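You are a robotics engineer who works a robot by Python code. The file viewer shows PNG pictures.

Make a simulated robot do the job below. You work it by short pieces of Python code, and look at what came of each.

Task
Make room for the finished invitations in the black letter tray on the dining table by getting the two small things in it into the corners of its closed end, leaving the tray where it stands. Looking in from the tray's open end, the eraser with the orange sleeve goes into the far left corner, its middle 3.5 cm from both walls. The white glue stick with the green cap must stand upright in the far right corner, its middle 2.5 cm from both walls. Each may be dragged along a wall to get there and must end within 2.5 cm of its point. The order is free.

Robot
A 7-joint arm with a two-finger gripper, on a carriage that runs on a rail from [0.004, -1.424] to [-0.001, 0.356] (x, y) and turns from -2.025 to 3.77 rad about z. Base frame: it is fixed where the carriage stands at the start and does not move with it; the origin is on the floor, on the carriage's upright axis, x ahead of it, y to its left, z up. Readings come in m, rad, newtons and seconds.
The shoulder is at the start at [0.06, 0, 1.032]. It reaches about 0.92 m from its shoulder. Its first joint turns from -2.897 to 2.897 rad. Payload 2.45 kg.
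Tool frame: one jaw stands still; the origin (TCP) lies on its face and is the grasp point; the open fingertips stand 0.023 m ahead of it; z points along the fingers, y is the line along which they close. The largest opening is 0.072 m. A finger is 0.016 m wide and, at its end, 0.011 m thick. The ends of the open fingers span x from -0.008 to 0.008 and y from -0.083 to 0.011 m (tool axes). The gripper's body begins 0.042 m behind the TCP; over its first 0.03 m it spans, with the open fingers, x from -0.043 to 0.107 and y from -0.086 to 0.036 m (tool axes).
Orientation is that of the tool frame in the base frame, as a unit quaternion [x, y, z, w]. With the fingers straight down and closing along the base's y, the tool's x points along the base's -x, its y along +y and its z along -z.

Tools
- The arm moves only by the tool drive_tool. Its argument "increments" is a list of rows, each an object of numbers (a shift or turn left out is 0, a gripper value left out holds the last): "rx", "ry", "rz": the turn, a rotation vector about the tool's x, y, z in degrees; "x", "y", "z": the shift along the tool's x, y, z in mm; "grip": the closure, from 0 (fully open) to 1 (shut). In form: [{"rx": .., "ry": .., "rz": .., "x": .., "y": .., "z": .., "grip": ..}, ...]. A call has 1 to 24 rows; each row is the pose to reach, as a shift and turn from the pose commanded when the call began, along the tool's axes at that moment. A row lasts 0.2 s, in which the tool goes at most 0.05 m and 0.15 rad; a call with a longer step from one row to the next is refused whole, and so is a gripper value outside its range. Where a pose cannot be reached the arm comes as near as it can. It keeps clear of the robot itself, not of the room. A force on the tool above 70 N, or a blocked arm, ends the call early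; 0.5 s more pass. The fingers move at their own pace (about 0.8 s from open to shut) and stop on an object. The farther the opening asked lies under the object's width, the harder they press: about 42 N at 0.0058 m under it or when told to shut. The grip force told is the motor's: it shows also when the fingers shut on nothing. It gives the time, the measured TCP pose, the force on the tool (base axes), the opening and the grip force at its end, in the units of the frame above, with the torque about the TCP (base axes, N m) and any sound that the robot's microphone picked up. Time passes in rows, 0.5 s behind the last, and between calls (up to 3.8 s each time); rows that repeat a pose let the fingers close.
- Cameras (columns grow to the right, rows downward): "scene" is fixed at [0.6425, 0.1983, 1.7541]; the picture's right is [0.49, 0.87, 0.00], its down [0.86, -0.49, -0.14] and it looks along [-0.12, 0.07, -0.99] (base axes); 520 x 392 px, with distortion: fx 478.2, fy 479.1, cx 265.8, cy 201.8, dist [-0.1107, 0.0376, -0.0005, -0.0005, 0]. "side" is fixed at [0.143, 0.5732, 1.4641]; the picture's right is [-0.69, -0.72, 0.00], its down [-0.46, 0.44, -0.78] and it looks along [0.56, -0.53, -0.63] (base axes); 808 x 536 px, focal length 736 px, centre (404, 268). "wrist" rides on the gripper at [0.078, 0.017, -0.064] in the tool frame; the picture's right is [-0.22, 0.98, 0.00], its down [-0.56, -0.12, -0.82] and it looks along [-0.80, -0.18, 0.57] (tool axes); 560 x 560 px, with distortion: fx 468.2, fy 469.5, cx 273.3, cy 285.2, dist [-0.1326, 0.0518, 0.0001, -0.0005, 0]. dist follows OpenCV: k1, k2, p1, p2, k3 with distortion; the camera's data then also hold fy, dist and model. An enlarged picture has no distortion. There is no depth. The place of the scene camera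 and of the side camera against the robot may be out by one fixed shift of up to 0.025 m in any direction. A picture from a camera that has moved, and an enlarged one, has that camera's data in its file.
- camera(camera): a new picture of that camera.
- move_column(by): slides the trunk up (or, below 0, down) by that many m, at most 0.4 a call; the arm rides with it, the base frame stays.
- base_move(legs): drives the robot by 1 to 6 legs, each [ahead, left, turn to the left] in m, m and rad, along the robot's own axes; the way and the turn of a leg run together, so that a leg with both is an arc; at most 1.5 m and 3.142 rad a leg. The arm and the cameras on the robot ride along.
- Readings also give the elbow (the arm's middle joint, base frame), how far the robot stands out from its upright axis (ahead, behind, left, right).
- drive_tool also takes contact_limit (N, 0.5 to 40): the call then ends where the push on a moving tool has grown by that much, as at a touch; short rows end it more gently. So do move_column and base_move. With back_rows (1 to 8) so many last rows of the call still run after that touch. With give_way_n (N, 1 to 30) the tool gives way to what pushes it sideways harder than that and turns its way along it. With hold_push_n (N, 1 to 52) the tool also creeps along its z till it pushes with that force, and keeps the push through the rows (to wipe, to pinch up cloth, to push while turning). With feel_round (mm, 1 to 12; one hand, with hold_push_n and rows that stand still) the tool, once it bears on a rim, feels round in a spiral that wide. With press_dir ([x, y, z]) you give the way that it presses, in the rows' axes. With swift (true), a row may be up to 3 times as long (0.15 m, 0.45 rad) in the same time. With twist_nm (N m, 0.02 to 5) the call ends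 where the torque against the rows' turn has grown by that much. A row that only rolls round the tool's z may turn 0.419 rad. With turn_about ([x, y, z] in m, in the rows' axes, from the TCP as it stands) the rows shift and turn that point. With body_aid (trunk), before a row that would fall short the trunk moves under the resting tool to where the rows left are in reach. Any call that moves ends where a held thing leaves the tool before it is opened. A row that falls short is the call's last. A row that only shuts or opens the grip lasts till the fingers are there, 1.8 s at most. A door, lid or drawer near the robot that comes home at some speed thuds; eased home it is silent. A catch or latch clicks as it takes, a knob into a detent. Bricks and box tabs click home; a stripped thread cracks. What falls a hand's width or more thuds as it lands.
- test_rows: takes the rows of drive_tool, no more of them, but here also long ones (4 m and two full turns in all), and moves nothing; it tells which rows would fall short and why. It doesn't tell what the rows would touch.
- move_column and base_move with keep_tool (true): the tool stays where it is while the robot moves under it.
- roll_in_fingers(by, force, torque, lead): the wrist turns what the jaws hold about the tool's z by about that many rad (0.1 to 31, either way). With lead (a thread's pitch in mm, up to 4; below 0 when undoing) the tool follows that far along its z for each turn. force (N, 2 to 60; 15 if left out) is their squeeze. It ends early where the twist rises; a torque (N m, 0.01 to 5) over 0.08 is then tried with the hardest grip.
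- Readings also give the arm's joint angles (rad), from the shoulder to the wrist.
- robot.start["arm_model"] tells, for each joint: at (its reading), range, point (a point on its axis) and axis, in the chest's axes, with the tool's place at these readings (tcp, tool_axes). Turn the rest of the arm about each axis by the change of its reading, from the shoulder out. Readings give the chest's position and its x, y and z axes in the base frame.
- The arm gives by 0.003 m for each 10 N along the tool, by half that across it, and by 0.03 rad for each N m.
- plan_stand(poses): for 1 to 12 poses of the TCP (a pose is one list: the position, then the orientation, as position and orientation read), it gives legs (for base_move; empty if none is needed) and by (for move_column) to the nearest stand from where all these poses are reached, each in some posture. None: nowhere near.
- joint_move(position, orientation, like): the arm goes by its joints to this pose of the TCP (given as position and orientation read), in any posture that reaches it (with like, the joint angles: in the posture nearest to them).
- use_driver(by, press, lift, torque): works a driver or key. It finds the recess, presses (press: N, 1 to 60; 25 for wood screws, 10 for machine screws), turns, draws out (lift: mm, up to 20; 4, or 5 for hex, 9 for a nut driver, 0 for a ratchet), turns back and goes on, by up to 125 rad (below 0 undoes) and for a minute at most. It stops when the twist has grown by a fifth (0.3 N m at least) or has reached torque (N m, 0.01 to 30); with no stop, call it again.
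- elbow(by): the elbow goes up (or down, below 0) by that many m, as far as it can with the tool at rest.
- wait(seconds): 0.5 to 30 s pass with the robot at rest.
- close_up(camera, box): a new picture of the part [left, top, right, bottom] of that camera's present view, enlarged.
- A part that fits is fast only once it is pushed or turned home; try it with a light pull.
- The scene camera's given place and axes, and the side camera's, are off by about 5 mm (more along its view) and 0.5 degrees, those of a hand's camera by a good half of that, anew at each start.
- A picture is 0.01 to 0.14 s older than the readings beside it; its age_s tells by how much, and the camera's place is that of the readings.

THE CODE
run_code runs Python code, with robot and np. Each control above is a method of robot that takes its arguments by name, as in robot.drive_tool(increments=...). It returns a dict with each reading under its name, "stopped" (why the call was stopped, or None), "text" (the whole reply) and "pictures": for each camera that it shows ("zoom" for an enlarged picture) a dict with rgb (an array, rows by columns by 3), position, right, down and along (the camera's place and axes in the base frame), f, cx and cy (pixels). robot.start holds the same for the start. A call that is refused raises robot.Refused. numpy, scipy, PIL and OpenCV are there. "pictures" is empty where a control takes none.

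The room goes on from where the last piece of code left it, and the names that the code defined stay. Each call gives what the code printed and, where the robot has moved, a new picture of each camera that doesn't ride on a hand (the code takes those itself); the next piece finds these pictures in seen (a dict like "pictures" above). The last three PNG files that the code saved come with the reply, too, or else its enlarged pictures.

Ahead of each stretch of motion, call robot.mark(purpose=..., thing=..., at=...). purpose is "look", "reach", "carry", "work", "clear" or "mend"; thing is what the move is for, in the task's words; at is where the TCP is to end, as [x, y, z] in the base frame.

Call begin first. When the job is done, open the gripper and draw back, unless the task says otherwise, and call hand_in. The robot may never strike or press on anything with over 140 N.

Request:
begin()

```text
The code runs in /workdir/runs/start0.
t: 0.0
position: [0.4355, -0.1682, 1.0797]
orientation: [0.0, 1.0, 0.0, -0.001]
contact_force: [-0.7, 0.4, 0.2]
wrist_torque: [0.02, 0.0, 0.0]
opening: 0.072
grasp_force: 0.1
joint angles: [-0.082, 0.257, -0.602, 1.976, -0.129, 1.126, -0.911]
elbow: [0.1972, -0.0111, 1.4168]
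trunk travel left (down, up): [-0.515, 0.075]
robot x, y, heading: [0.0013, 0.0008, 0.004]
stands out: [0.499, 0.228, 0.567, 1.634]
chest position: [0.0003, -0.0001, 1.0317]
chest axes: [[1.0, 0.0, 0.0], [0.0, 1.0, 0.0], [0.0, 0.0, 1.0]]
at 0 s; pictures: scene, side
```

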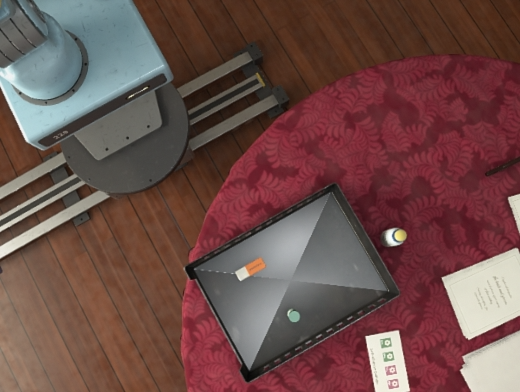

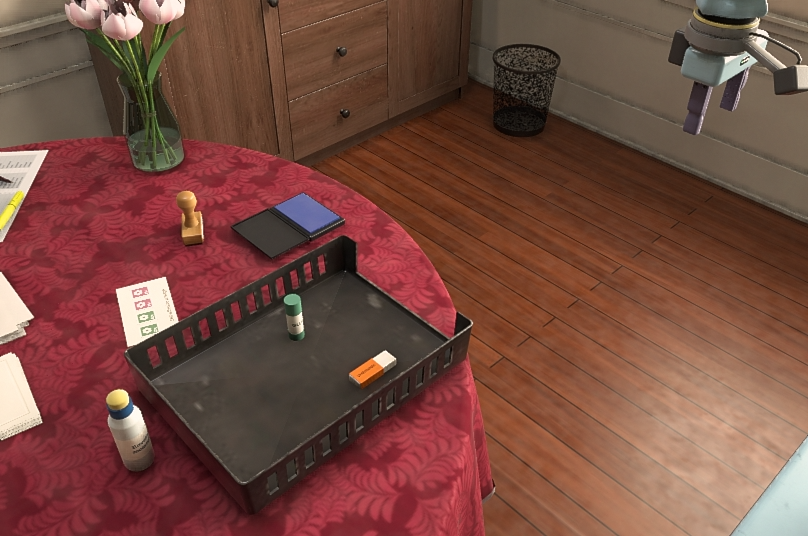

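```python
import json
from PIL import Image
s=robot.start
print(s.keys())
for k,v in s.items():
    if k not in('pictures','text'): print(k,v)
for k,p in s['pictures'].items():
    print(k,{a:(b if a!='rgb' else b.shape) for a,b in p.items()})
z1=robot.close_up(camera='scene',box=[170,165,420,392])['pictures']['zoom']
z2=robot.close_up(camera='side',box=[90,210,500,536])['pictures']['zoom']
w=robot.camera(camera='wrist')['pictures']['wrist']
for n,p in (('z1',z1),('z2',z2),('w',w)):
    print(n,{a:(b if a!='rgb' else b.shape) for a,b in p.items()})
    Image.fromarray(p['rgb']).save(n+'.png')
```

```text
dict_keys(['stopped', 'text', 't', 'position', 'orientation', 'contact_force', 'wrist_torque', 'opening', 'grasp_force', 'joint angles', 'elbow', 'trunk travel left (down, up)', 'robot x, y, heading', 'stands out', 'chest position', 'chest axes', 'pictures', 'arm_model'])
stopped None
t 0.0
position [0.4355, -0.1682, 1.0797]
orientation [0.0, 1.0, 0.0, -0.001]
contact_force [-0.7, 0.4, 0.2]
wrist_torque [0.02, 0.0, 0.0]
opening 0.072
grasp_force 0.1
joint angles [-0.082, 0.257, -0.602, 1.976, -0.129, 1.126, -0.911]
elbow [0.1972, -0.0111, 1.4168]
trunk travel left (down, up) [-0.515, 0.075]
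robot x, y, heading [0.0013, 0.0008, 0.004]
stands out [0.499, 0.228, 0.567, 1.634]
chest position [0.0003, -0.0001, 1.0317]
chest axes [[1.0, 0.0, 0.0], [0.0, 1.0, 0.0], [0.0, 0.0, 1.0]]
arm_model {'at': [-0.0829, 0.25604, -0.60231, 1.97554, -0.12985, 1.12574, -0.91124], 'range': [[-2.86234, 2.86234], [-1.46608, 2.05949], [-2.56563, 2.56563], [0.03491, 2.56563], [-2.86234, 2.86234], [-2.86234, 2.86234], [-3.00197, 3.00197]], 'point': [[0.06, 0.0, -0.1684], [0.06, 0.0, 0.0], [0.0907, 0.0026, 0.1178], [0.1947, -0.0106, 0.3847], [0.2861, -0.0657, 0.3561], [0.4347, -0.1686, 0.2299], [0.4347, -0.1686, 0.1599]], 'axis': [[0.0, 0.0, -1.0], [-0.0827, 0.9966, 0.0], [0.2524, 0.021, 0.9674], [0.478, 0.8666, -0.1435], [0.6739, -0.4666, -0.5728], [0.6843, 0.5306, -0.5002], [0.0001, -0.0002, -1.0]], 'slides': [False, False, False, False, False, False, False], 'tcp': [0.4347, -0.1686, 0.0483], 'tool_axes': [[-1.0, 0.0, -0.0001], [0.0, 1.0, -0.0002], [0.0001, -0.0002, -1.0]]}
scene {'position': array([0.6425, 0.1983, 1.7541]), 'right': array([0.4921, 0.8705, 0.    ]), 'down': array([ 0.8622, -0.4874, -0.1381]), 'along': array([-0.1202,  0.0679, -0.9904]), 'f': 478.2, 'cx': 265.8, 'cy': 201.8, 'fy': 479.1, 'dist': array([-0.1107,  0.0376, -0.0005, -0.0005,  0.    ]), 'model': 'radial', 'age_s': 0.072, 'rgb': (392, 520, 3)}
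wrist {'position': array([ 0.3564, -0.1507,  1.1439]), 'right': array([ 0.2179,  0.9759, -0.0012]), 'down': array([ 0.56  , -0.124 ,  0.8191]), 'along': array([ 0.7994, -0.1791, -0.5736]), 'f': 468.2, 'cx': 273.3, 'cy': 285.2, 'fy': 469.5, 'dist': array([-1.326e-01,  5.180e-02,  1.000e-04, -5.000e-04,  0.000e+00]), 'model': 'radial', 'age_s': 0.029, 'rgb': (560, 560, 3)}
side {'position': array([0.143 , 0.5732, 1.4641]), 'right': array([-0.6899, -0.7239,  0.    ]), 'down': array([-0.4575,  0.436 , -0.775 ]), 'along': array([ 0.561 , -0.5347, -0.632 ]), 'f': 736.3, 'cx': 404.0, 'cy': 268.0, 'age_s': 0.073, 'rgb': (536, 808, 3)}
z1 {'position': array([0.6425, 0.1983, 1.7541]), 'right': array([0.4921, 0.8705, 0.    ]), 'down': array([ 0.8622, -0.4874, -0.1381]), 'along': array([-0.1202,  0.0679, -0.9904]), 'f': 805.0, 'cx': 208.5, 'cy': 62.5, 'age_s': 0.072, 'rgb': (392, 520, 3)}
z2 {'position': array([0.143 , 0.5732, 1.4641]), 'right': array([-0.6899, -0.7239,  0.    ]), 'down': array([-0.4575,  0.436 , -0.775 ]), 'along': array([ 0.561 , -0.5347, -0.632 ]), 'f': 1210.6, 'cx': 583.2, 'cy': 95.4, 'age_s': 0.073, 'rgb': (536, 808, 3)}
w {'position': array([ 0.3564, -0.1507,  1.1439]), 'right': array([ 0.2179,  0.9759, -0.0012]), 'down': array([ 0.56  , -0.124 ,  0.8191]), 'along': array([ 0.7994, -0.1791, -0.5736]), 'f': 468.2, 'cx': 273.3, 'cy': 285.2, 'fy': 469.5, 'dist': array([-1.326e-01,  5.180e-02,  1.000e-04, -5.000e-04,  0.000e+00]), 'model': 'radial', 'age_s': 0.029, 'rgb': (560, 560, 3)}
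at 0 s; pictures: z1.png, z2.png, w.png
```

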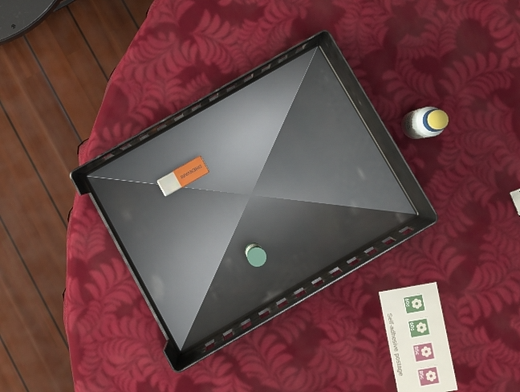

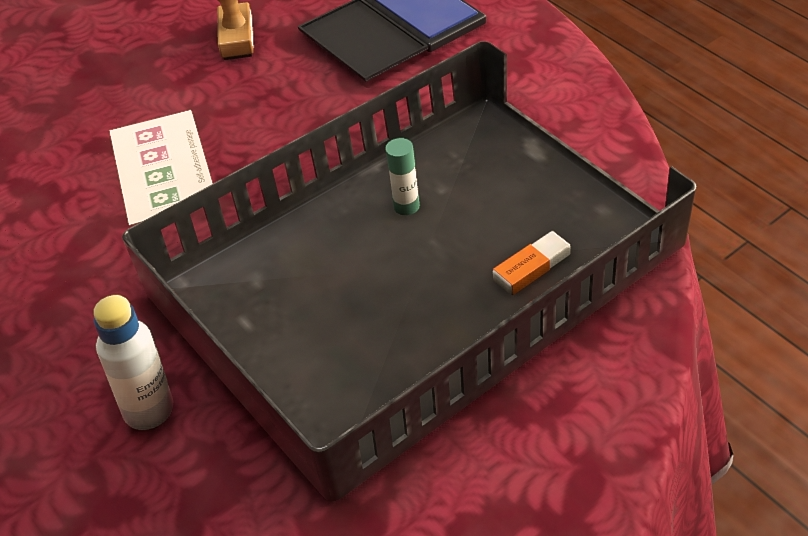

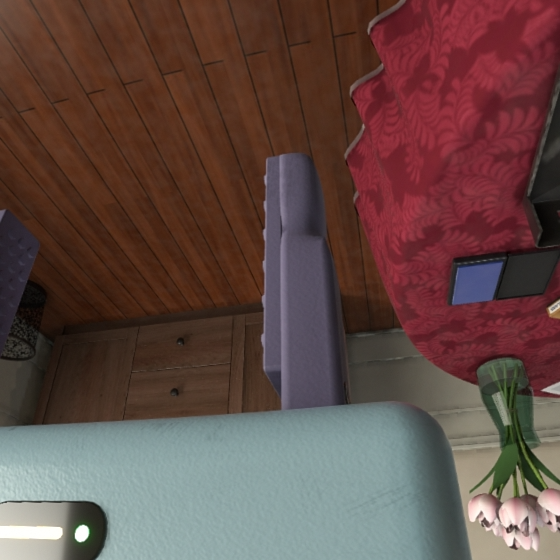

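```python
import cv2
def zoom(cam,box,name=None):
    p=robot.close_up(camera=cam,box=box)['pictures']['zoom']
    if name: Image.fromarray(p['rgb']).save(name+'.png')
    return p
def ray(p,u,v):
    if 'dist' in p:
        K=np.array([[p['f'],0,p['cx']],[0,p['fy'],p['cy']],[0,0,1]])
        x,y=cv2.undistortPointsIter(np.array([[[u,v]]],float),K,np.array(p['dist']),None,None,(3,100,1e-9))[0,0]
    else:
        x=(u-p['cx'])/p['f'];y=(v-p['cy'])/p.get('fy',p['f'])
    d=x*np.array(p['right'])+y*np.array(p['down'])+np.array(p['along'])
    return np.array(p['position']),d/np.linalg.norm(d)
def proj(p,X):
    d=np.array(X)-p['position']
    M=np.array([p['right'],p['down'],p['along']]).T
    c=np.linalg.solve(M,d); x,y=c[0]/c[2],c[1]/c[2]
    if 'dist' in p:
        k1,k2,p1,p2,k3=p['dist'];r2=x*x+y*y;g=1+k1*r2+k2*r2*r2+k3*r2**3
        x,y=x*g+2*p1*x*y+p2*(r2+2*x*x),y*g+p1*(r2+2*y*y)+2*p2*x*y
    return np.array([p['f']*x+p['cx'],p.get('fy',p['f'])*y+p['cy']])
def tri(*rs):
    A=np.zeros((3,3));b=np.zeros(3)
    for o,d in rs:
        M=np.eye(3)-np.outer(d,d);A+=M;b+=M@o
    X=np.linalg.solve(A,b)
    return X,[float(np.linalg.norm(np.cross(X-o,d))) for o,d in rs]
def onz(r,z):
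    o,d=r;return o+d*(z-o[2])/d[2]
np.set_printoptions(precision=4,suppress=True)
pairs={'rim far, robot side':((326,31),(320,450)),'rim far, outer':((437,222),(125,235)),'rim open robot side':((71,173),(695,185)),'rim open outer':((177,371),(484,42)),'glue top':((256.5,256.5),(399,146)),'bottle top':((436,121),(112,309)),'floor open outer':((181,350),(488,100))}
for k,(a,b) in pairs.items(): print(k,*tri(ray(z1,*a),ray(z2,*b)))
def grid(p,name,scale=2,step=50):
    im=cv2.resize(p['rgb'],None,fx=scale,fy=scale,interpolation=cv2.INTER_CUBIC)
    Image.fromarray(im).save(name+'.png')
e1=zoom('scene',[215,245,315,330]);grid(e1,'e1')
e2=zoom('side',[270,280,420,400]);grid(e2,'e2',scale=1.5)
```

```text
rim far, robot side [0.5645 0.3943 0.8396] [0.003220497976795186, 0.0032204979767948487]
rim far, outer [0.8124 0.3926 0.8383] [0.002546264624014289, 0.002546264624014233]
rim open robot side [0.5628 0.0625 0.8423] [0.003181571065887191, 0.003181571065887377]
rim open outer [0.8072 0.0622 0.8433] [0.0032766523550784906, 0.0032766523550784047]
glue top [0.7445 0.1983 0.8479] [0.0025296812279179486, 0.002529681227917867]
bottle top [0.7131 0.4405 0.8798] [0.0013256204955602075, 0.0013256204955600698]
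floor open outer [0.7991 0.0689 0.7875] [0.003830568261962643, 0.003830568261962424]
at 0 s; pictures: e1.png, e2.png
```

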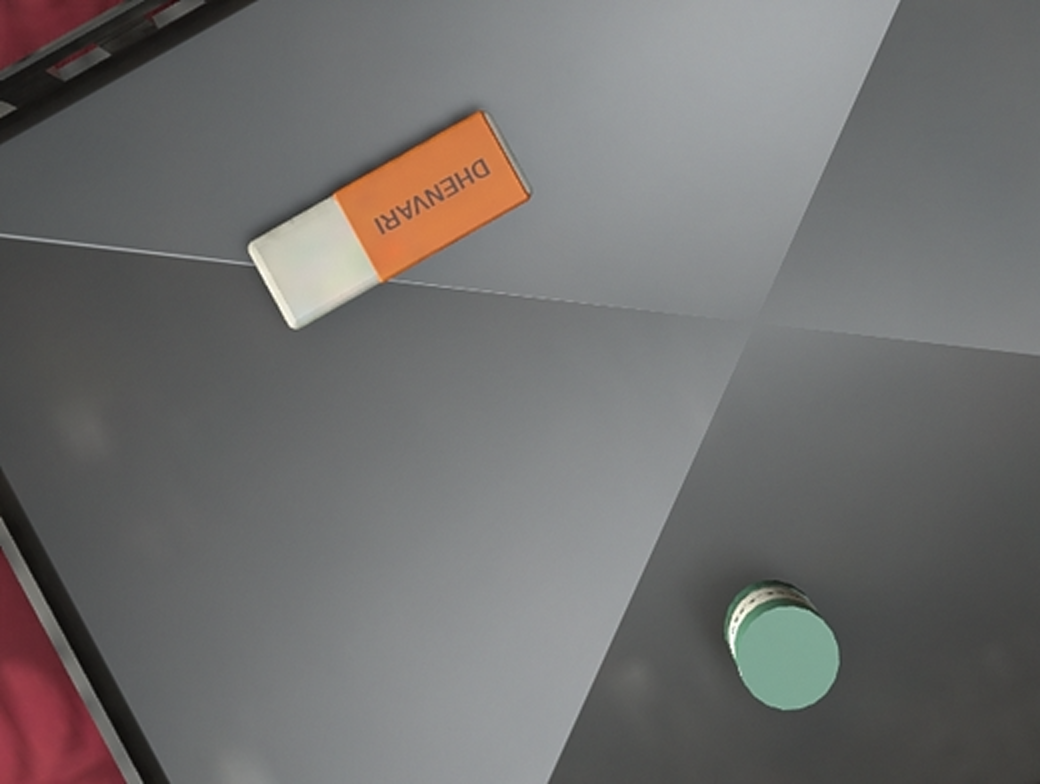

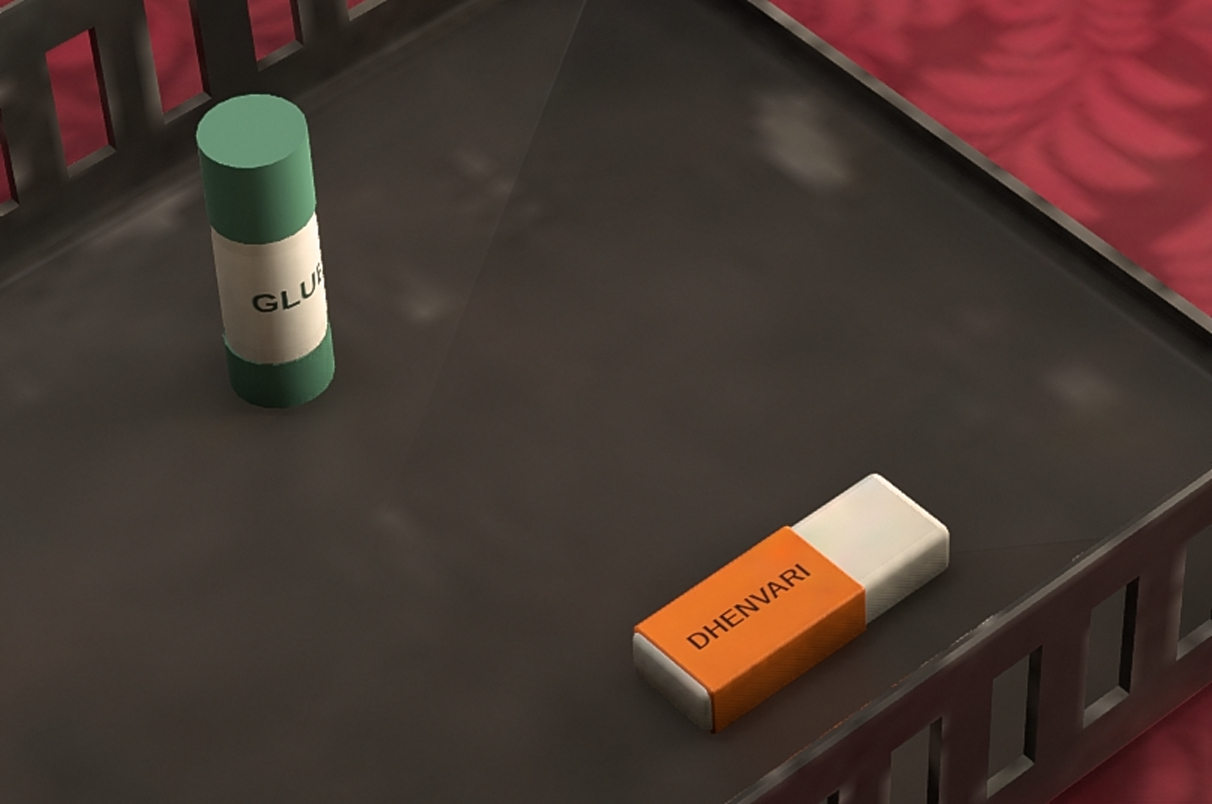

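```python
def S1(u,v): return ray(e1,(u+.5)/2-.5,(v+.5)/2-.5)
def S2(u,v): return ray(e2,(u+.5)/1.5-.5,(v+.5)/1.5-.5)
P={'sl far robot':((482,111),(712,692)),'sl far outer':((530,197),(636,628)),'sl mid robot':((334,194),(864,587)),'sl mid outer':((383,282),(787,526)),'wh robot':((247,246),(948,529)),'wh outer':((294,330),(875,473)),'glue top':((787,657),(252,131))}
for k,(a,b) in P.items(): print(k,*tri(S1(*a),S2(*b)))
g=zoom('side',[660,40,780,150]);grid(g,'g',1.5)
from scipy.spatial.transform import Rotation as Rot
R0=Rot.from_quat(s['orientation']).as_matrix();p0=np.array(s['position'])
im=cv2.resize(g['rgb'],None,fx=1.5,fy=1.5,interpolation=cv2.INTER_CUBIC).copy()
for x in(-.008,.008):
  for y in(0,.011,-.072,-.083):
    uv=(proj(g,p0+R0@np.array([x,y,.023]))+.5)*1.5-.5
    print(x,y,uv);cv2.circle(im,tuple(int(round(a)) for a in uv),3,(0,255,0),-1)
Image.fromarray(im).save('g.png')
i1=zoom('side',[220,180,380,285]);grid(i1,'i1',1.5)
i2=zoom('wrist',[430,190,560,320]);grid(i2,'i2',1.5)
```

```text
sl far robot [0.6163 0.1983 0.7938] [0.002962020764510733, 0.0029620207645108237]
sl far outer [0.6377 0.1982 0.7937] [0.003046539750842045, 0.003046539750842021]
sl mid robot [0.6161 0.1613 0.7941] [0.0029264491609237438, 0.0029264491609237602]
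sl mid outer [0.6378 0.1612 0.7937] [0.003114349487783533, 0.003114349487783521]
wh robot [0.6166 0.1394 0.7933] [0.00277092329892493, 0.002770923298925047]
wh outer [0.6373 0.1393 0.7927] [0.0030431435294772367, 0.0030431435294771087]
glue top [0.7448 0.1982 0.8465] [0.0026493010275167143, 0.0026493010275167486]
-0.008 0 [452.0608 718.0716]
-0.008 0.011 [415.1029 742.8495]
-0.008 -0.072 [681.4984 564.2486]
-0.008 -0.083 [714.7568 541.951 ]
0.008 0 [548.9358 755.8455]
0.008 0.011 [512.2716 781.1745]
0.008 -0.072 [776.4188 598.6913]
0.008 -0.083 [809.3752 575.9237]
at 0 s; pictures: g.png, i1.png, i2.png
```

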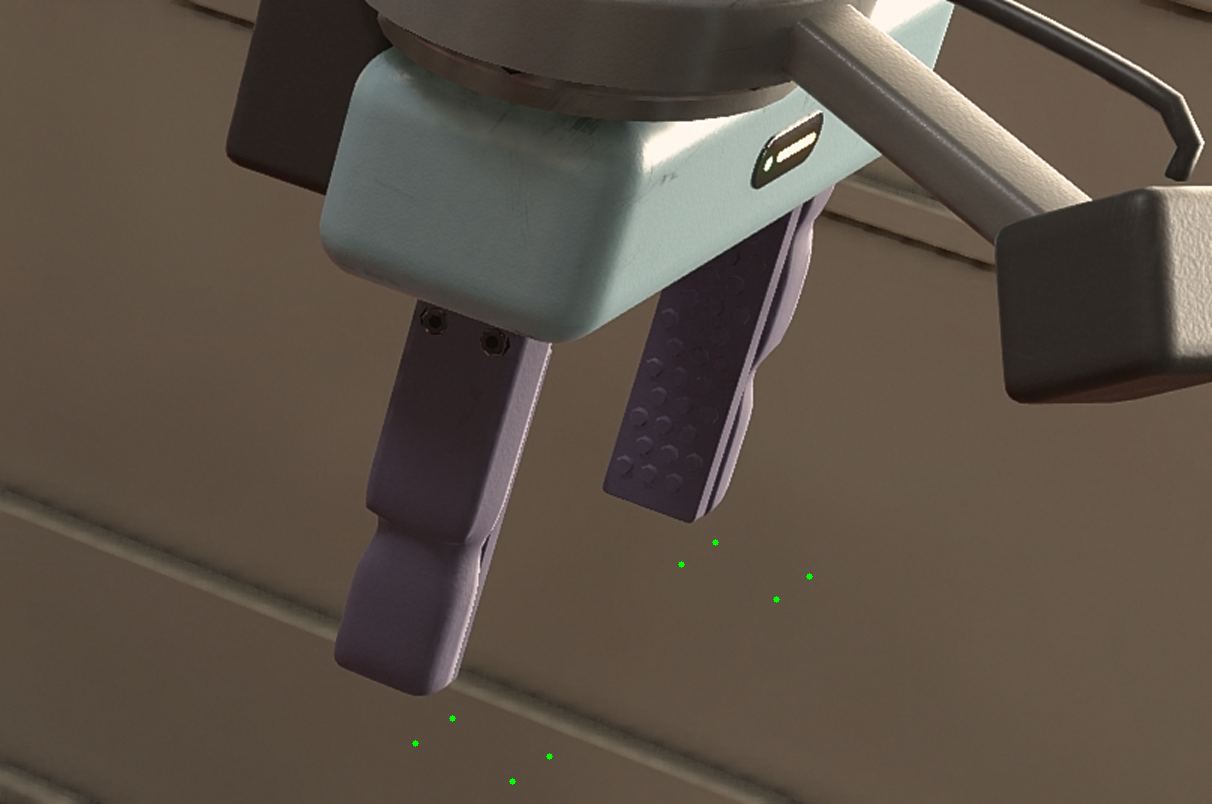

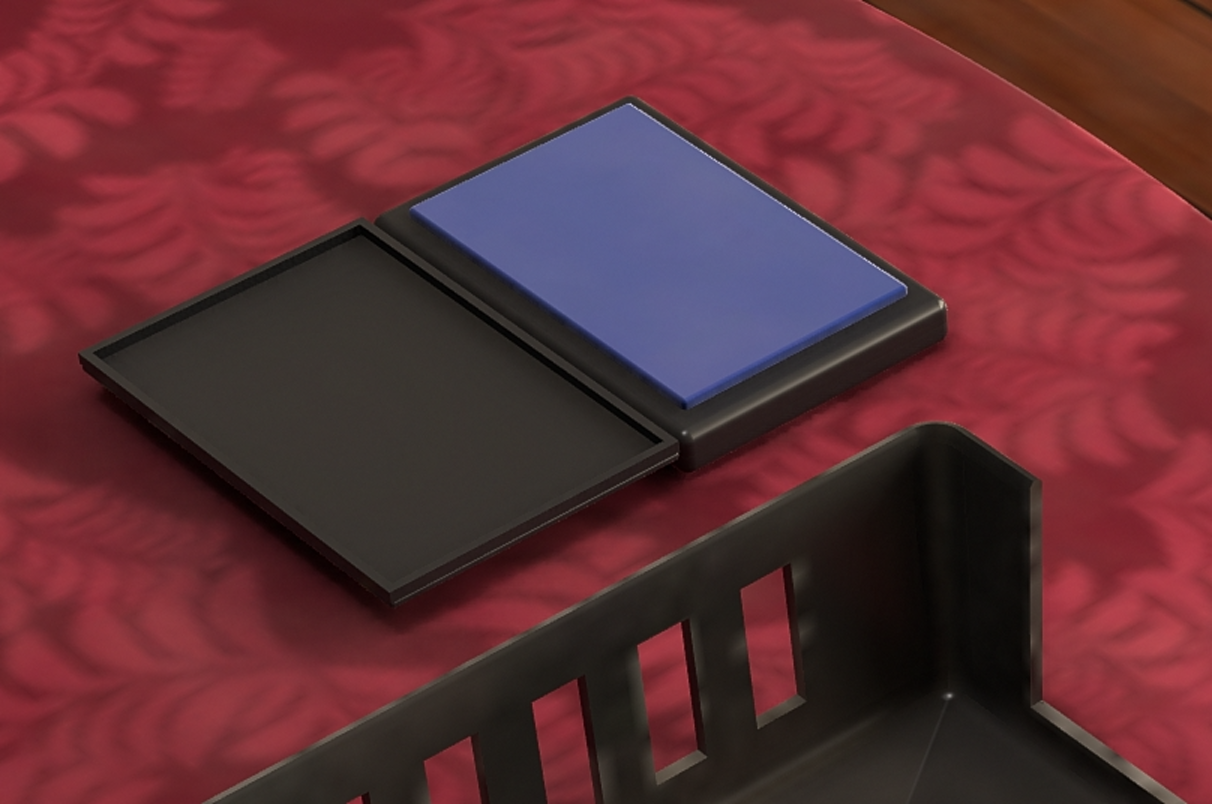

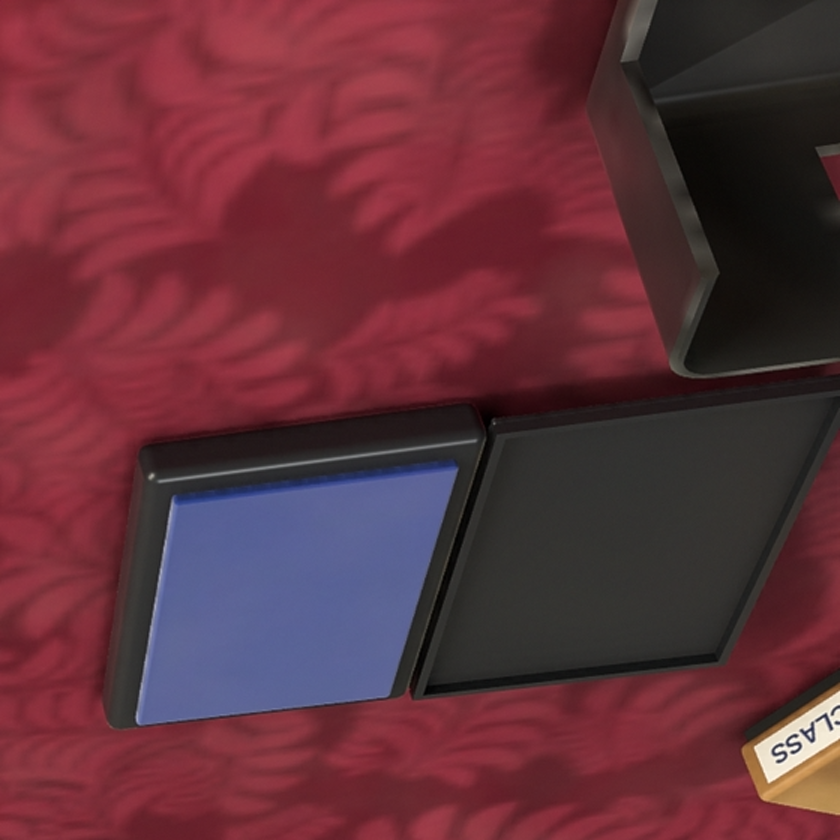

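```python
c1=zoom('scene',[305,170,405,245]);grid(c1,'c1',2)
c2=zoom('scene',[335,250,435,325]);grid(c2,'c2',2)
c3=zoom('side',[90,330,330,530]);grid(c3,'c3',1.5)
def Ryaw(deg): return Rot.from_euler('z',deg,degrees=True).as_matrix()@np.diag([-1.,1,-1])
def q(R): return list(Rot.from_matrix(R).as_quat())
sh=np.array([-.014,-.003,-.009])
poses=[list(np.array([.742,.208,.83])+sh)+q(Ryaw(20)),list(np.array([.783,.377,.83])+sh)+q(Ryaw(20)),list(np.array([.783,.377,.90])+sh)+q(Ryaw(20)),list(np.array([.616,.17,.808])+sh)+q(Ryaw(90)),list(np.array([.59,.357,.808])+sh)+q(Ryaw(90))]
poses=[[float(a) for a in p] for p in poses]
print(robot.plan_stand(poses=poses)['text'])
```

```text
legs: None
by: None
at 0 s; pictures: scene, side, c1.png, c2.png, c3.png
```

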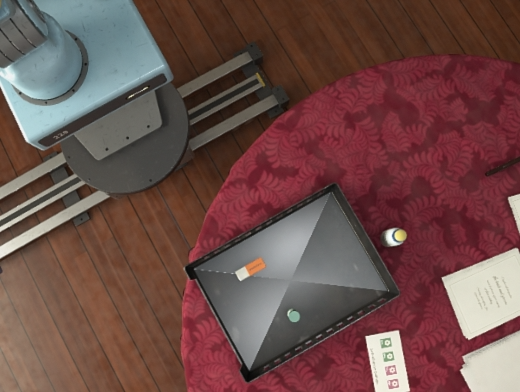

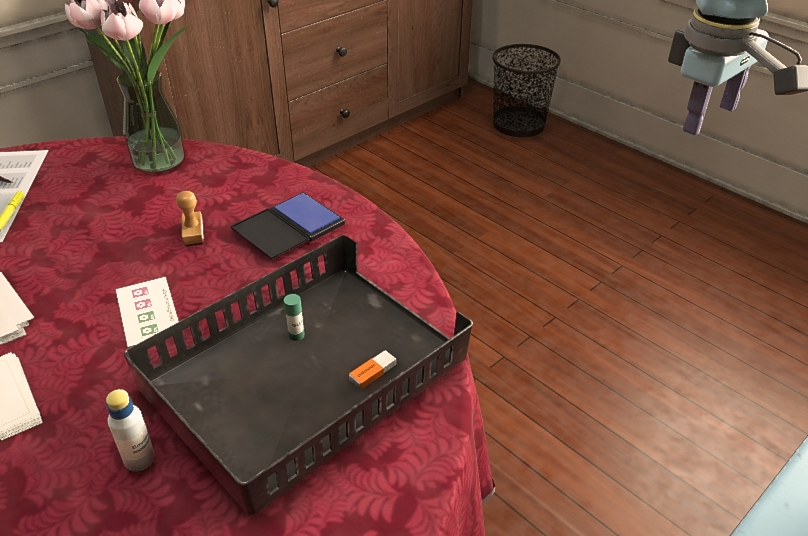

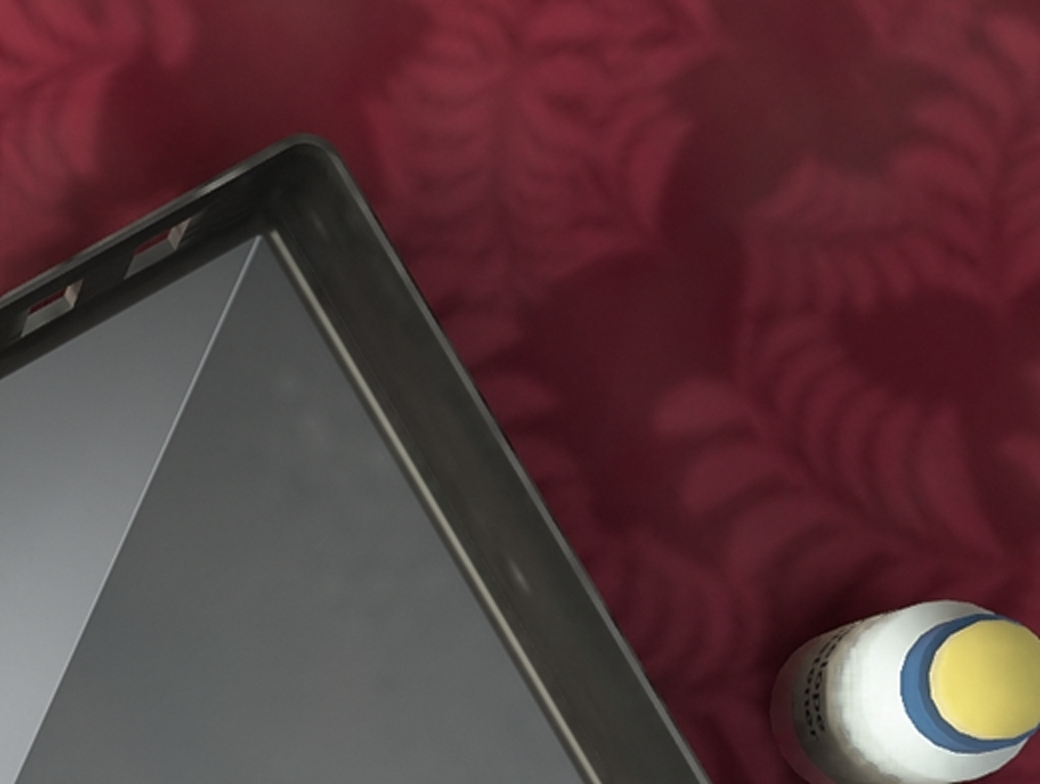

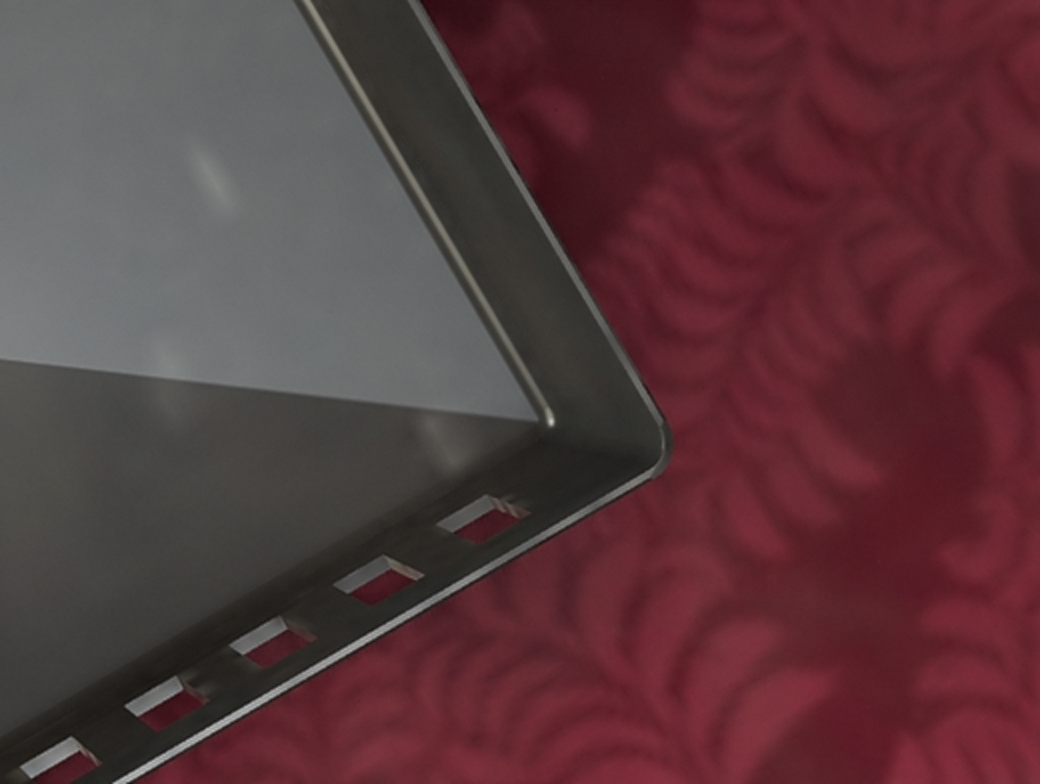

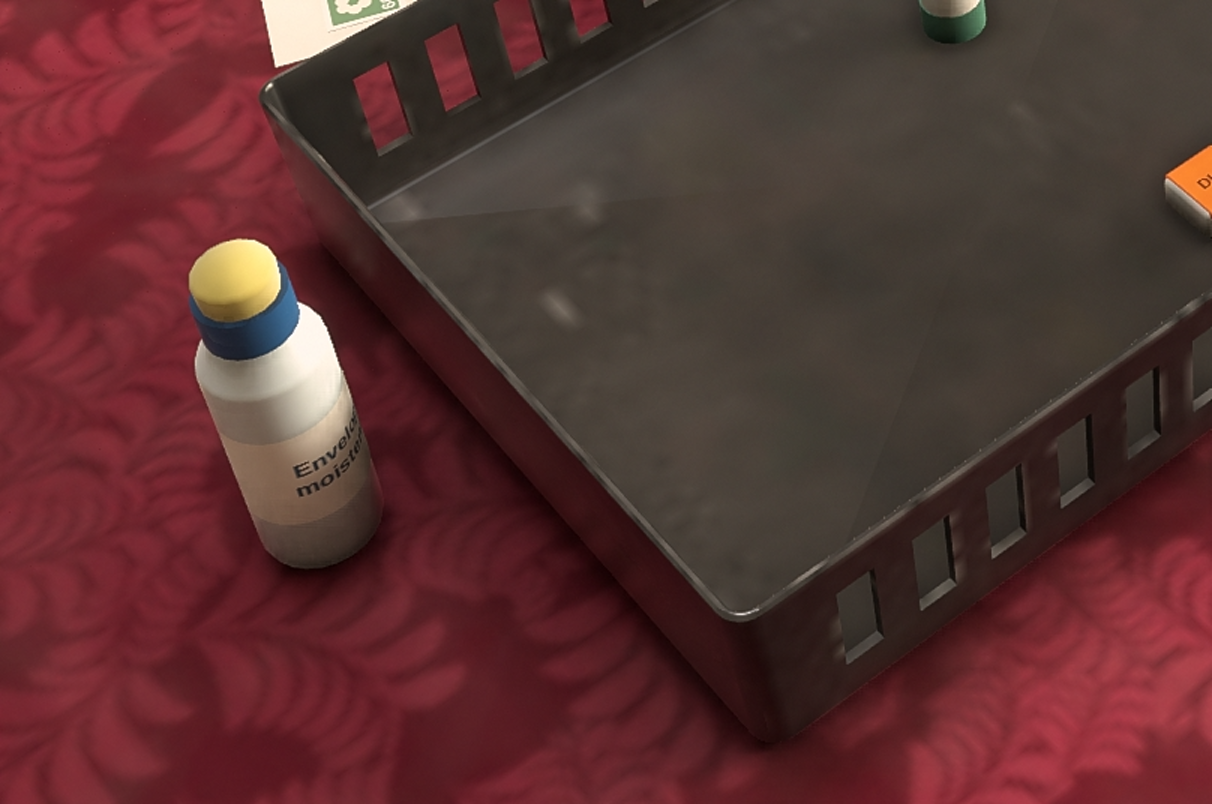

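```python
from scipy.optimize import least_squares
am=s['arm_model'];AT=np.array(am['at']);RG=np.array(am['range']);PT=np.array(am['point']);AX=np.array(am['axis']);AX/=np.linalg.norm(AX,axis=1)[:,None]
def fk(qq,pts=False):
    R=np.eye(3);t=np.zeros(3);ps=[]
    for i in range(7):
        ps.append(R@PT[i]+t)
        Ri=Rot.from_rotvec(AX[i]*(qq[i]-AT[i])).as_matrix();ti=PT[i]-Ri@PT[i]
        t=R@ti+t;R=R@Ri
    out=(R@np.array(am['tcp'])+t,R@np.array(am['tool_axes']).T)
    return out+(np.array(ps),) if pts else out
for e in(0.035,.1,.2,.3,.5,.7,1):
    qq=AT.copy();qq[3]=e;ps=fk(qq,True)[2];print(e,np.linalg.norm(ps[5]-ps[1]))
for i,p in enumerate(poses): print(i,robot.plan_stand(poses=[p])['text'].replace('\n',' '))

# camera fit
def px(u,v,sc): return ((u+.5)/sc-.5,(v+.5)/sc-.5)
obs=[] # (name, cam, ray)
def add(name,cam,p,u,v,sc=1): obs.append((name,cam,ray(p,*px(u,v,sc)),np.array([p['right'],p['down'],p['along']]).T))
for k,(a,b) in P.items(): add(k,'scene',e1,*a,2);add(k,'side',e2,*b,1.5)
for k,a,b in(('ink1',(630,103),(136,723)),('ink2',(907,289),(173,503)),('ink3',(686,399),(457,468)),('ink4',(411,208),(391,696)),('post top',(1036,483),(713,272)),('post low',(1036,706),(631,62))):
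    add(k,'side',i1,*a,1.5);add(k,'wrist',i2,*b,1.5)
add('rimL','scene',c1,312,138,2);add('rimL','side',c3,741,616,1.5)
add('rimR','scene',c2,668,448,2);add('rimR','side',c3,263,94,1.5)
known={'f1':p0+R0@np.array([-.008,-.072,.023]),'f2':p0+R0@np.array([.008,-.072,.023])}
add('f1','side',g,603,490,1.5);add('f2','side',g,692,523,1.5)
def corr(x,cam,r,M):
    i={'scene':3,'side':9,'wrist':15}[cam]
    o=r[0]+M@x[i:i+3]+(x[:3] if cam!='wrist' else 0)
    d=Rot.from_rotvec(M@x[i+3:i+6]).apply(r[1]);return o,d
sig=np.array([.012]*3+([.003,.003,.005]+[.005]*3)*2+[.0018,.0018,.003]+[.003]*3)
def fit(verbose=True):
    names=[n for n in dict.fromkeys(o[0] for o in obs) if n not in known]
    X0=np.concatenate([tri(*[o[2] for o in obs if o[0]==n])[0] for n in names])
    def res(x):
        X=dict(zip(names,x[21:].reshape(-1,3)));X.update(known);r=[x[:21]/sig]
        for n,cam,rr,M in obs:
            o,d=corr(x,cam,rr,M);r.append(np.cross(X[n]-o,d)/.0005)
        return np.concatenate(r)
    so=least_squares(res,np.concatenate([np.zeros(21),X0]),x_scale=.001)
    sd=np.sqrt(np.diag(np.linalg.inv(so.jac.T@so.jac)))
    X=dict(zip(names,so.x[21:].reshape(-1,3)))
    if verbose:
        print('cost',so.cost,so.x[:21])
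        for n,e in zip(names,sd[21:].reshape(-1,3)): print(n,X[n],e)
    return so.x[:21],X
cal,X=fit()
```

```text
0.035 0.7312994101163419
0.1 0.7329953092209965
0.2 0.7341110070700091
0.3 0.7334143585045385
0.5 0.7265959397315505
0.7 0.7126107712956483
1 0.6785335801425266
0 legs: [[-0.0004, 0.15, 0.0]] by: 0.0
1 legs: None by: None
2 legs: None by: None
3 legs: [] by: 0.0
4 legs: [[-0.0002, 0.0778, 0.0]] by: 0.0
cost 5.667142284643008 [-0.0147 -0.0026 -0.0046 -0.0016 -0.0004 -0.0006  0.0007 -0.0048 -0.0017
 -0.0009  0.0008 -0.0004 -0.0052  0.0011 -0.0043 -0.0003  0.0014 -0.0009
 -0.0027 -0.0003  0.0016]
sl far robot [0.5994 0.1932 0.7808] [0.006  0.0105 0.0083]
sl far outer [0.621  0.1931 0.7806] [0.0061 0.0105 0.0083]
sl mid robot [0.5993 0.1559 0.781 ] [0.006  0.0106 0.0083]
sl mid outer [0.6213 0.1558 0.7804] [0.0061 0.0106 0.0083]
wh robot [0.6    0.1337 0.7801] [0.0059 0.0107 0.0083]
wh outer [0.6209 0.1336 0.7793] [0.0061 0.0107 0.0083]
glue top [0.7292 0.1935 0.8329] [0.0069 0.0105 0.0078]
ink1 [ 0.9875 -0.0159  0.7734] [0.0093 0.003  0.006 ]
ink2 [ 0.8928 -0.0162  0.7729] [0.0078 0.0028 0.0058]
ink3 [0.8918 0.0431 0.7743] [0.0079 0.0033 0.0058]
ink4 [0.9859 0.0441 0.7747] [0.0093 0.0034 0.006 ]
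post top [0.7707 0.0502 0.8241] [0.006  0.0032 0.005 ]
post low [0.771  0.0528 0.7719] [0.0061 0.0033 0.0057]
rimL [0.5464 0.3908 0.8294] [0.0058 0.0102 0.0079]
rimR [0.7926 0.3915 0.8281] [0.0076 0.0102 0.008 ]
at 0 s; pictures: scene, side
```

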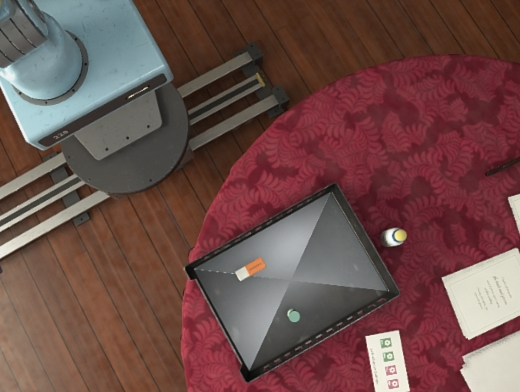

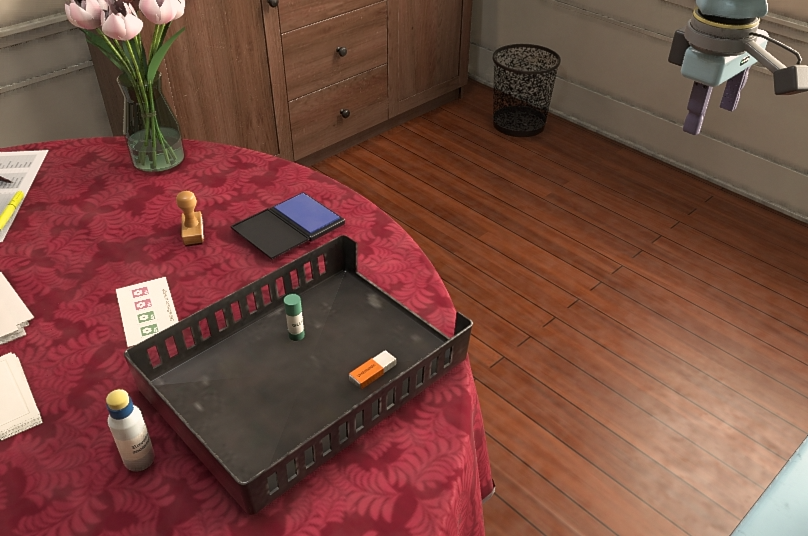

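```python
def row(pc,Rc,p,R,grip=None):
    d=Rc.T@(np.array(p)-pc)*1000;r=Rot.from_matrix(Rc.T@R).as_rotvec(degrees=True)
    o=dict(x=float(d[0]),y=float(d[1]),z=float(d[2]),rx=float(r[0]),ry=float(r[1]),rz=float(r[2]))
    if grip is not None:o['grip']=float(grip)
    return o
def RR(yaw,lean=0): return Ryaw(yaw)@Rot.from_euler('y',-lean,degrees=True).as_matrix()
print(RR(0,10)[:,2])
def ik(p,R,q0,chest):
    def res(qq):
        pp,Rq=fk(qq);return np.concatenate([(pp+chest-p)*100,Rot.from_matrix(Rq@R.T).as_rotvec()*30,(qq-q0)*.05])
    so=least_squares(res,np.clip(q0,RG[:,0]+1e-3,RG[:,1]-1e-3),bounds=(RG[:,0],RG[:,1]));return so.x,np.linalg.norm(so.fun[:3])/100
for by in(.30,.34):
  for lean in (0,8):
    seq=[((.68,.2,.92),RR(20,lean)),((.726,.203,.815),RR(20,lean)),((.765,.372,.815),RR(20,lean)),((.765,.372,.88),RR(20,lean)),((.6,.165,.87),RR(90)),((.6,.165,.795),RR(90)),((.575,.35,.795),RR(90)),((.575,.35,.93),RR(90))]
    print(by,lean,robot.test_rows(increments=[row(p0,R0,np.array(p)-[0,by,0],R) for p,R in seq])['text'])
    qq=AT.copy()
    for p,R in seq:
        qq,e=ik(np.array(p),R,qq,np.array([0,by,1.0317]));print('  ',qq.round(2),round(e,4))
```

```text
[ 0.1736  0.     -0.9848]
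0.3 0 every row is in reach
   [-0.02  0.92 -0.33  1.29  0.    1.16 -1.03] 0.0
   [ 0.01  1.19 -0.31  1.03  0.04  1.14 -0.99] 0.0
   [-0.21  1.31 -0.34  0.73 -0.01  1.34 -0.77] 0.0
   [-0.22  1.22 -0.36  0.74 -0.06  1.46 -0.81] 0.0
   [ 0.3   0.82  0.09  1.64 -0.31  0.79 -1.94] 0.0
   [ 0.3   0.96  0.08  1.63 -0.29  0.64 -1.88] 0.0
   [-0.08  0.9   0.03  1.79 -0.19  0.52 -1.56] 0.0
   [-0.07  0.65  0.04  1.78 -0.25  0.83 -1.66] 0.0
0.3 8 every row is in reach
   [ 0.02  0.86 -0.27  1.4   0.14  0.95 -1.05] 0.0
   [ 0.04  1.12 -0.25  1.17  0.18  0.9  -1.01] 0.0
   [-0.22  1.22 -0.31  0.95  0.14  1.04 -0.75] 0.0
   [-0.23  1.13 -0.33  0.95  0.09  1.15 -0.77] 0.0
   [ 0.28  0.82  0.05  1.64 -0.26  0.79 -1.97] 0.0
   [ 0.27  0.96  0.04  1.63 -0.23  0.64 -1.92] 0.0
   [-0.1   0.9  -0.    1.79 -0.13  0.52 -1.61] 0.0
   [-0.1   0.65 -0.    1.78 -0.21  0.83 -1.69] 0.0
0.34 0 every row is in reach
   [ 0.05  0.94 -0.33  1.25 -0.01  1.19 -1.1 ] 0.0
   [ 0.07  1.21 -0.31  0.98  0.02  1.17 -1.05] 0.0
   [-0.16  1.3  -0.34  0.76 -0.01  1.32 -0.82] 0.0
   [-0.16  1.21 -0.36  0.77 -0.06  1.43 -0.86] 0.0
   [ 0.37  0.84  0.08  1.59 -0.31  0.82 -2.02] 0.0
   [ 0.36  0.98  0.07  1.58 -0.29  0.68 -1.97] 0.0
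   [-0.    0.9   0.03  1.8  -0.18  0.51 -1.64] 0.0
   [ 0.    0.65  0.03  1.79 -0.25  0.83 -1.74] 0.0
0.34 8 every row is in reach
   [ 0.09  0.88 -0.27  1.36  0.13  0.98 -1.11] 0.0
   [ 0.11  1.14 -0.24  1.13  0.17  0.94 -1.07] 0.0
   [-0.16  1.21 -0.3   0.97  0.15  1.03 -0.81] 0.0
   [-0.17  1.12 -0.32  0.97  0.09  1.14 -0.83] 0.0
   [ 0.34  0.84  0.04  1.59 -0.27  0.82 -2.06] 0.0
   [ 0.34  0.98  0.04  1.58 -0.23  0.67 -2.01] 0.0
   [-0.02  0.9  -0.01  1.8  -0.12  0.51 -1.69] 0.0
   [-0.03  0.65 -0.01  1.79 -0.21  0.83 -1.78] 0.0
at 0 s; pictures: scene, side
```

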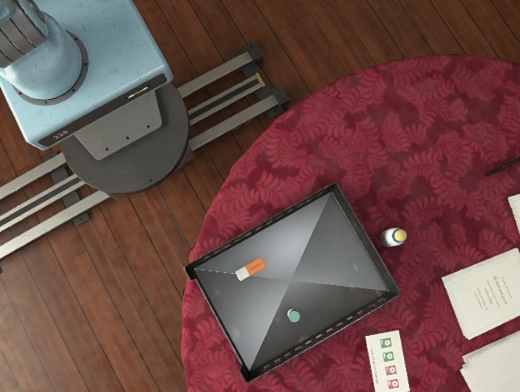

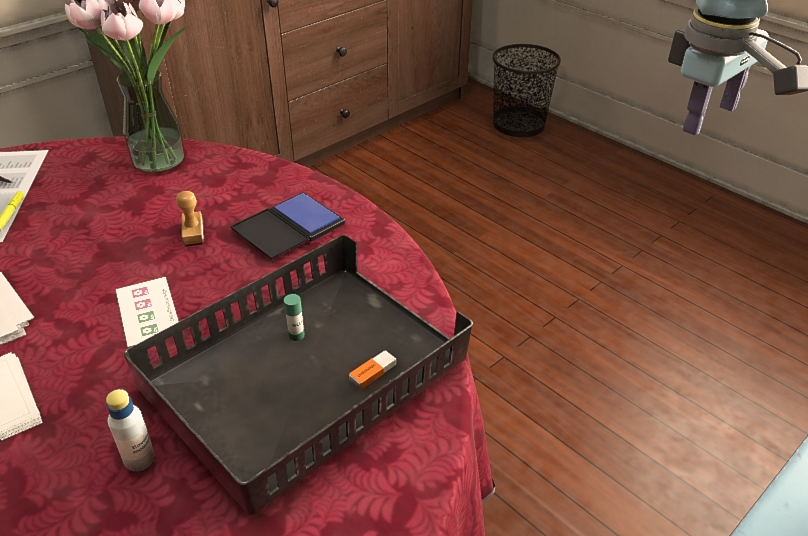

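```python
robot.mark(purpose='reach',thing='white glue stick with the green cap',at=[0.726,0.203,0.815])
r=robot.base_move(legs=[[0,0.30,0]])
print(r['text'])
w1=robot.camera(camera='wrist')['pictures']['wrist'];grid(w1,'w1',2)
```

```text
t: 2.3
position: [0.4349, 0.127, 1.0806]
orientation: [0.002, 1.0, 0.0, 0.0]
contact_force: [0.1, 0.5, -0.3]
wrist_torque: [0.0, 0.01, 0.03]
opening: 0.072
grasp_force: 0.1
joint angles: [-0.082, 0.257, -0.602, 1.976, -0.129, 1.126, -0.911]
elbow: [0.193, 0.2841, 1.4166]
trunk travel left (down, up): [-0.515, 0.075]
robot x, y, heading: [-0.0017, 0.2955, -0.004]
stands out: [0.499, 0.228, 0.271, 1.931]
chest position: [-0.0001, 0.2969, 1.0319]
chest axes: [[1.0, -0.0033, 0.0], [0.0033, 1.0, -0.0001], [0.0, 0.0001, 1.0]]
at 2 s; pictures: scene, side, w1.png
```

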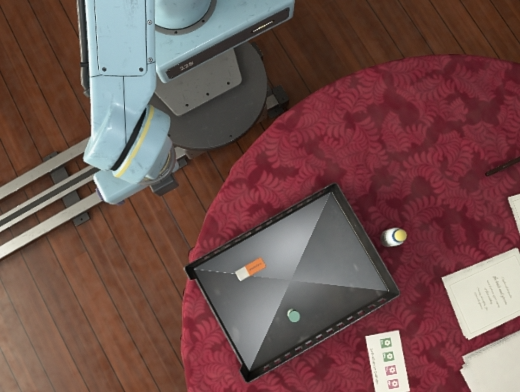

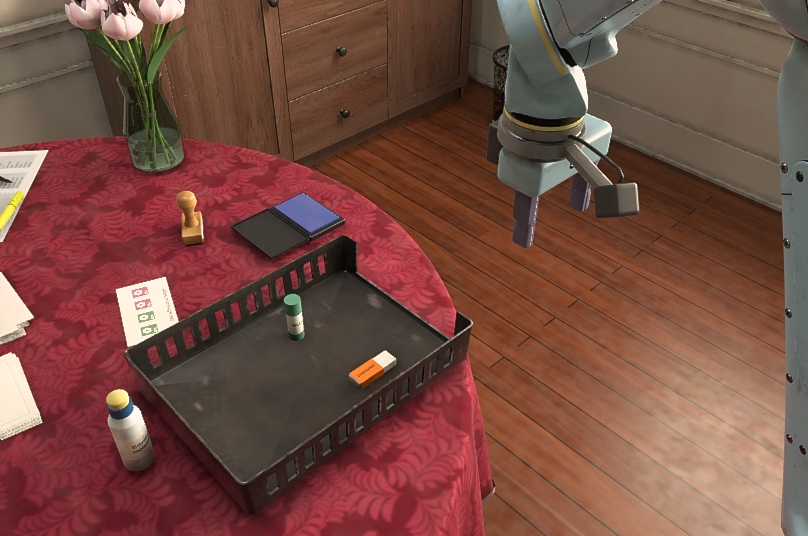

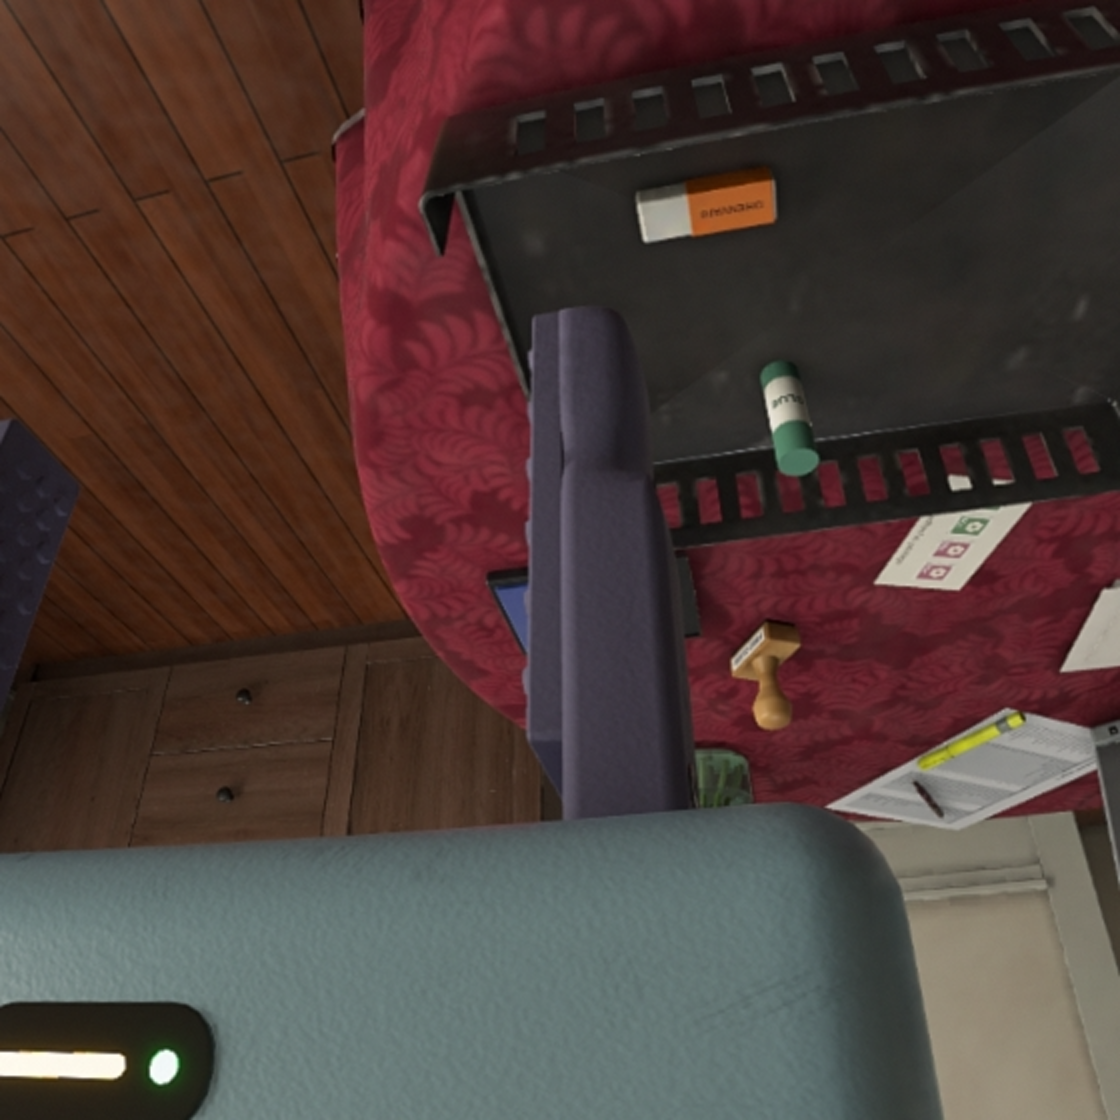

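```python
p1=np.array(r['position']);R1=Rot.from_quat(r['orientation']).as_matrix()
a1=zoom('wrist',[280,75,450,245]);grid(a1,'a1',2)
g2=zoom('side',[490,165,620,255]);grid(g2,'g2',1.5)
a2=zoom('wrist',[240,130,340,230]);grid(a2,'a2',1.5)
for x in(-.008,.008):
  for y in(0,.011,-.072):
    Xf=p1+R1@np.array([x,y,.023]);print(x,y,(proj(w1,Xf)+.5)*2-.5,(proj(a2,Xf)+.5)*1.5-.5)
print(R1.T@(w1['position']-p1))
```

```text
-0.008 0 [567.1647 416.4486] [362.7364 658.5344]
-0.008 0.011 [650.2048 403.7645] [705.917  604.8609]
-0.008 -0.072 [ 93.5187 494.7477] [-1639.513    971.6864]
0.008 0 [540.1317 323.6888] [251.2636 271.725 ]
0.008 0.011 [632.0821 308.0899] [633.1324 204.6969]
0.008 -0.072 [ 26.3077 422.0636] [-1948.3672   657.8186]
[ 0.0795  0.0167 -0.0639]
at 2 s; pictures: a1.png, g2.png, a2.png
```

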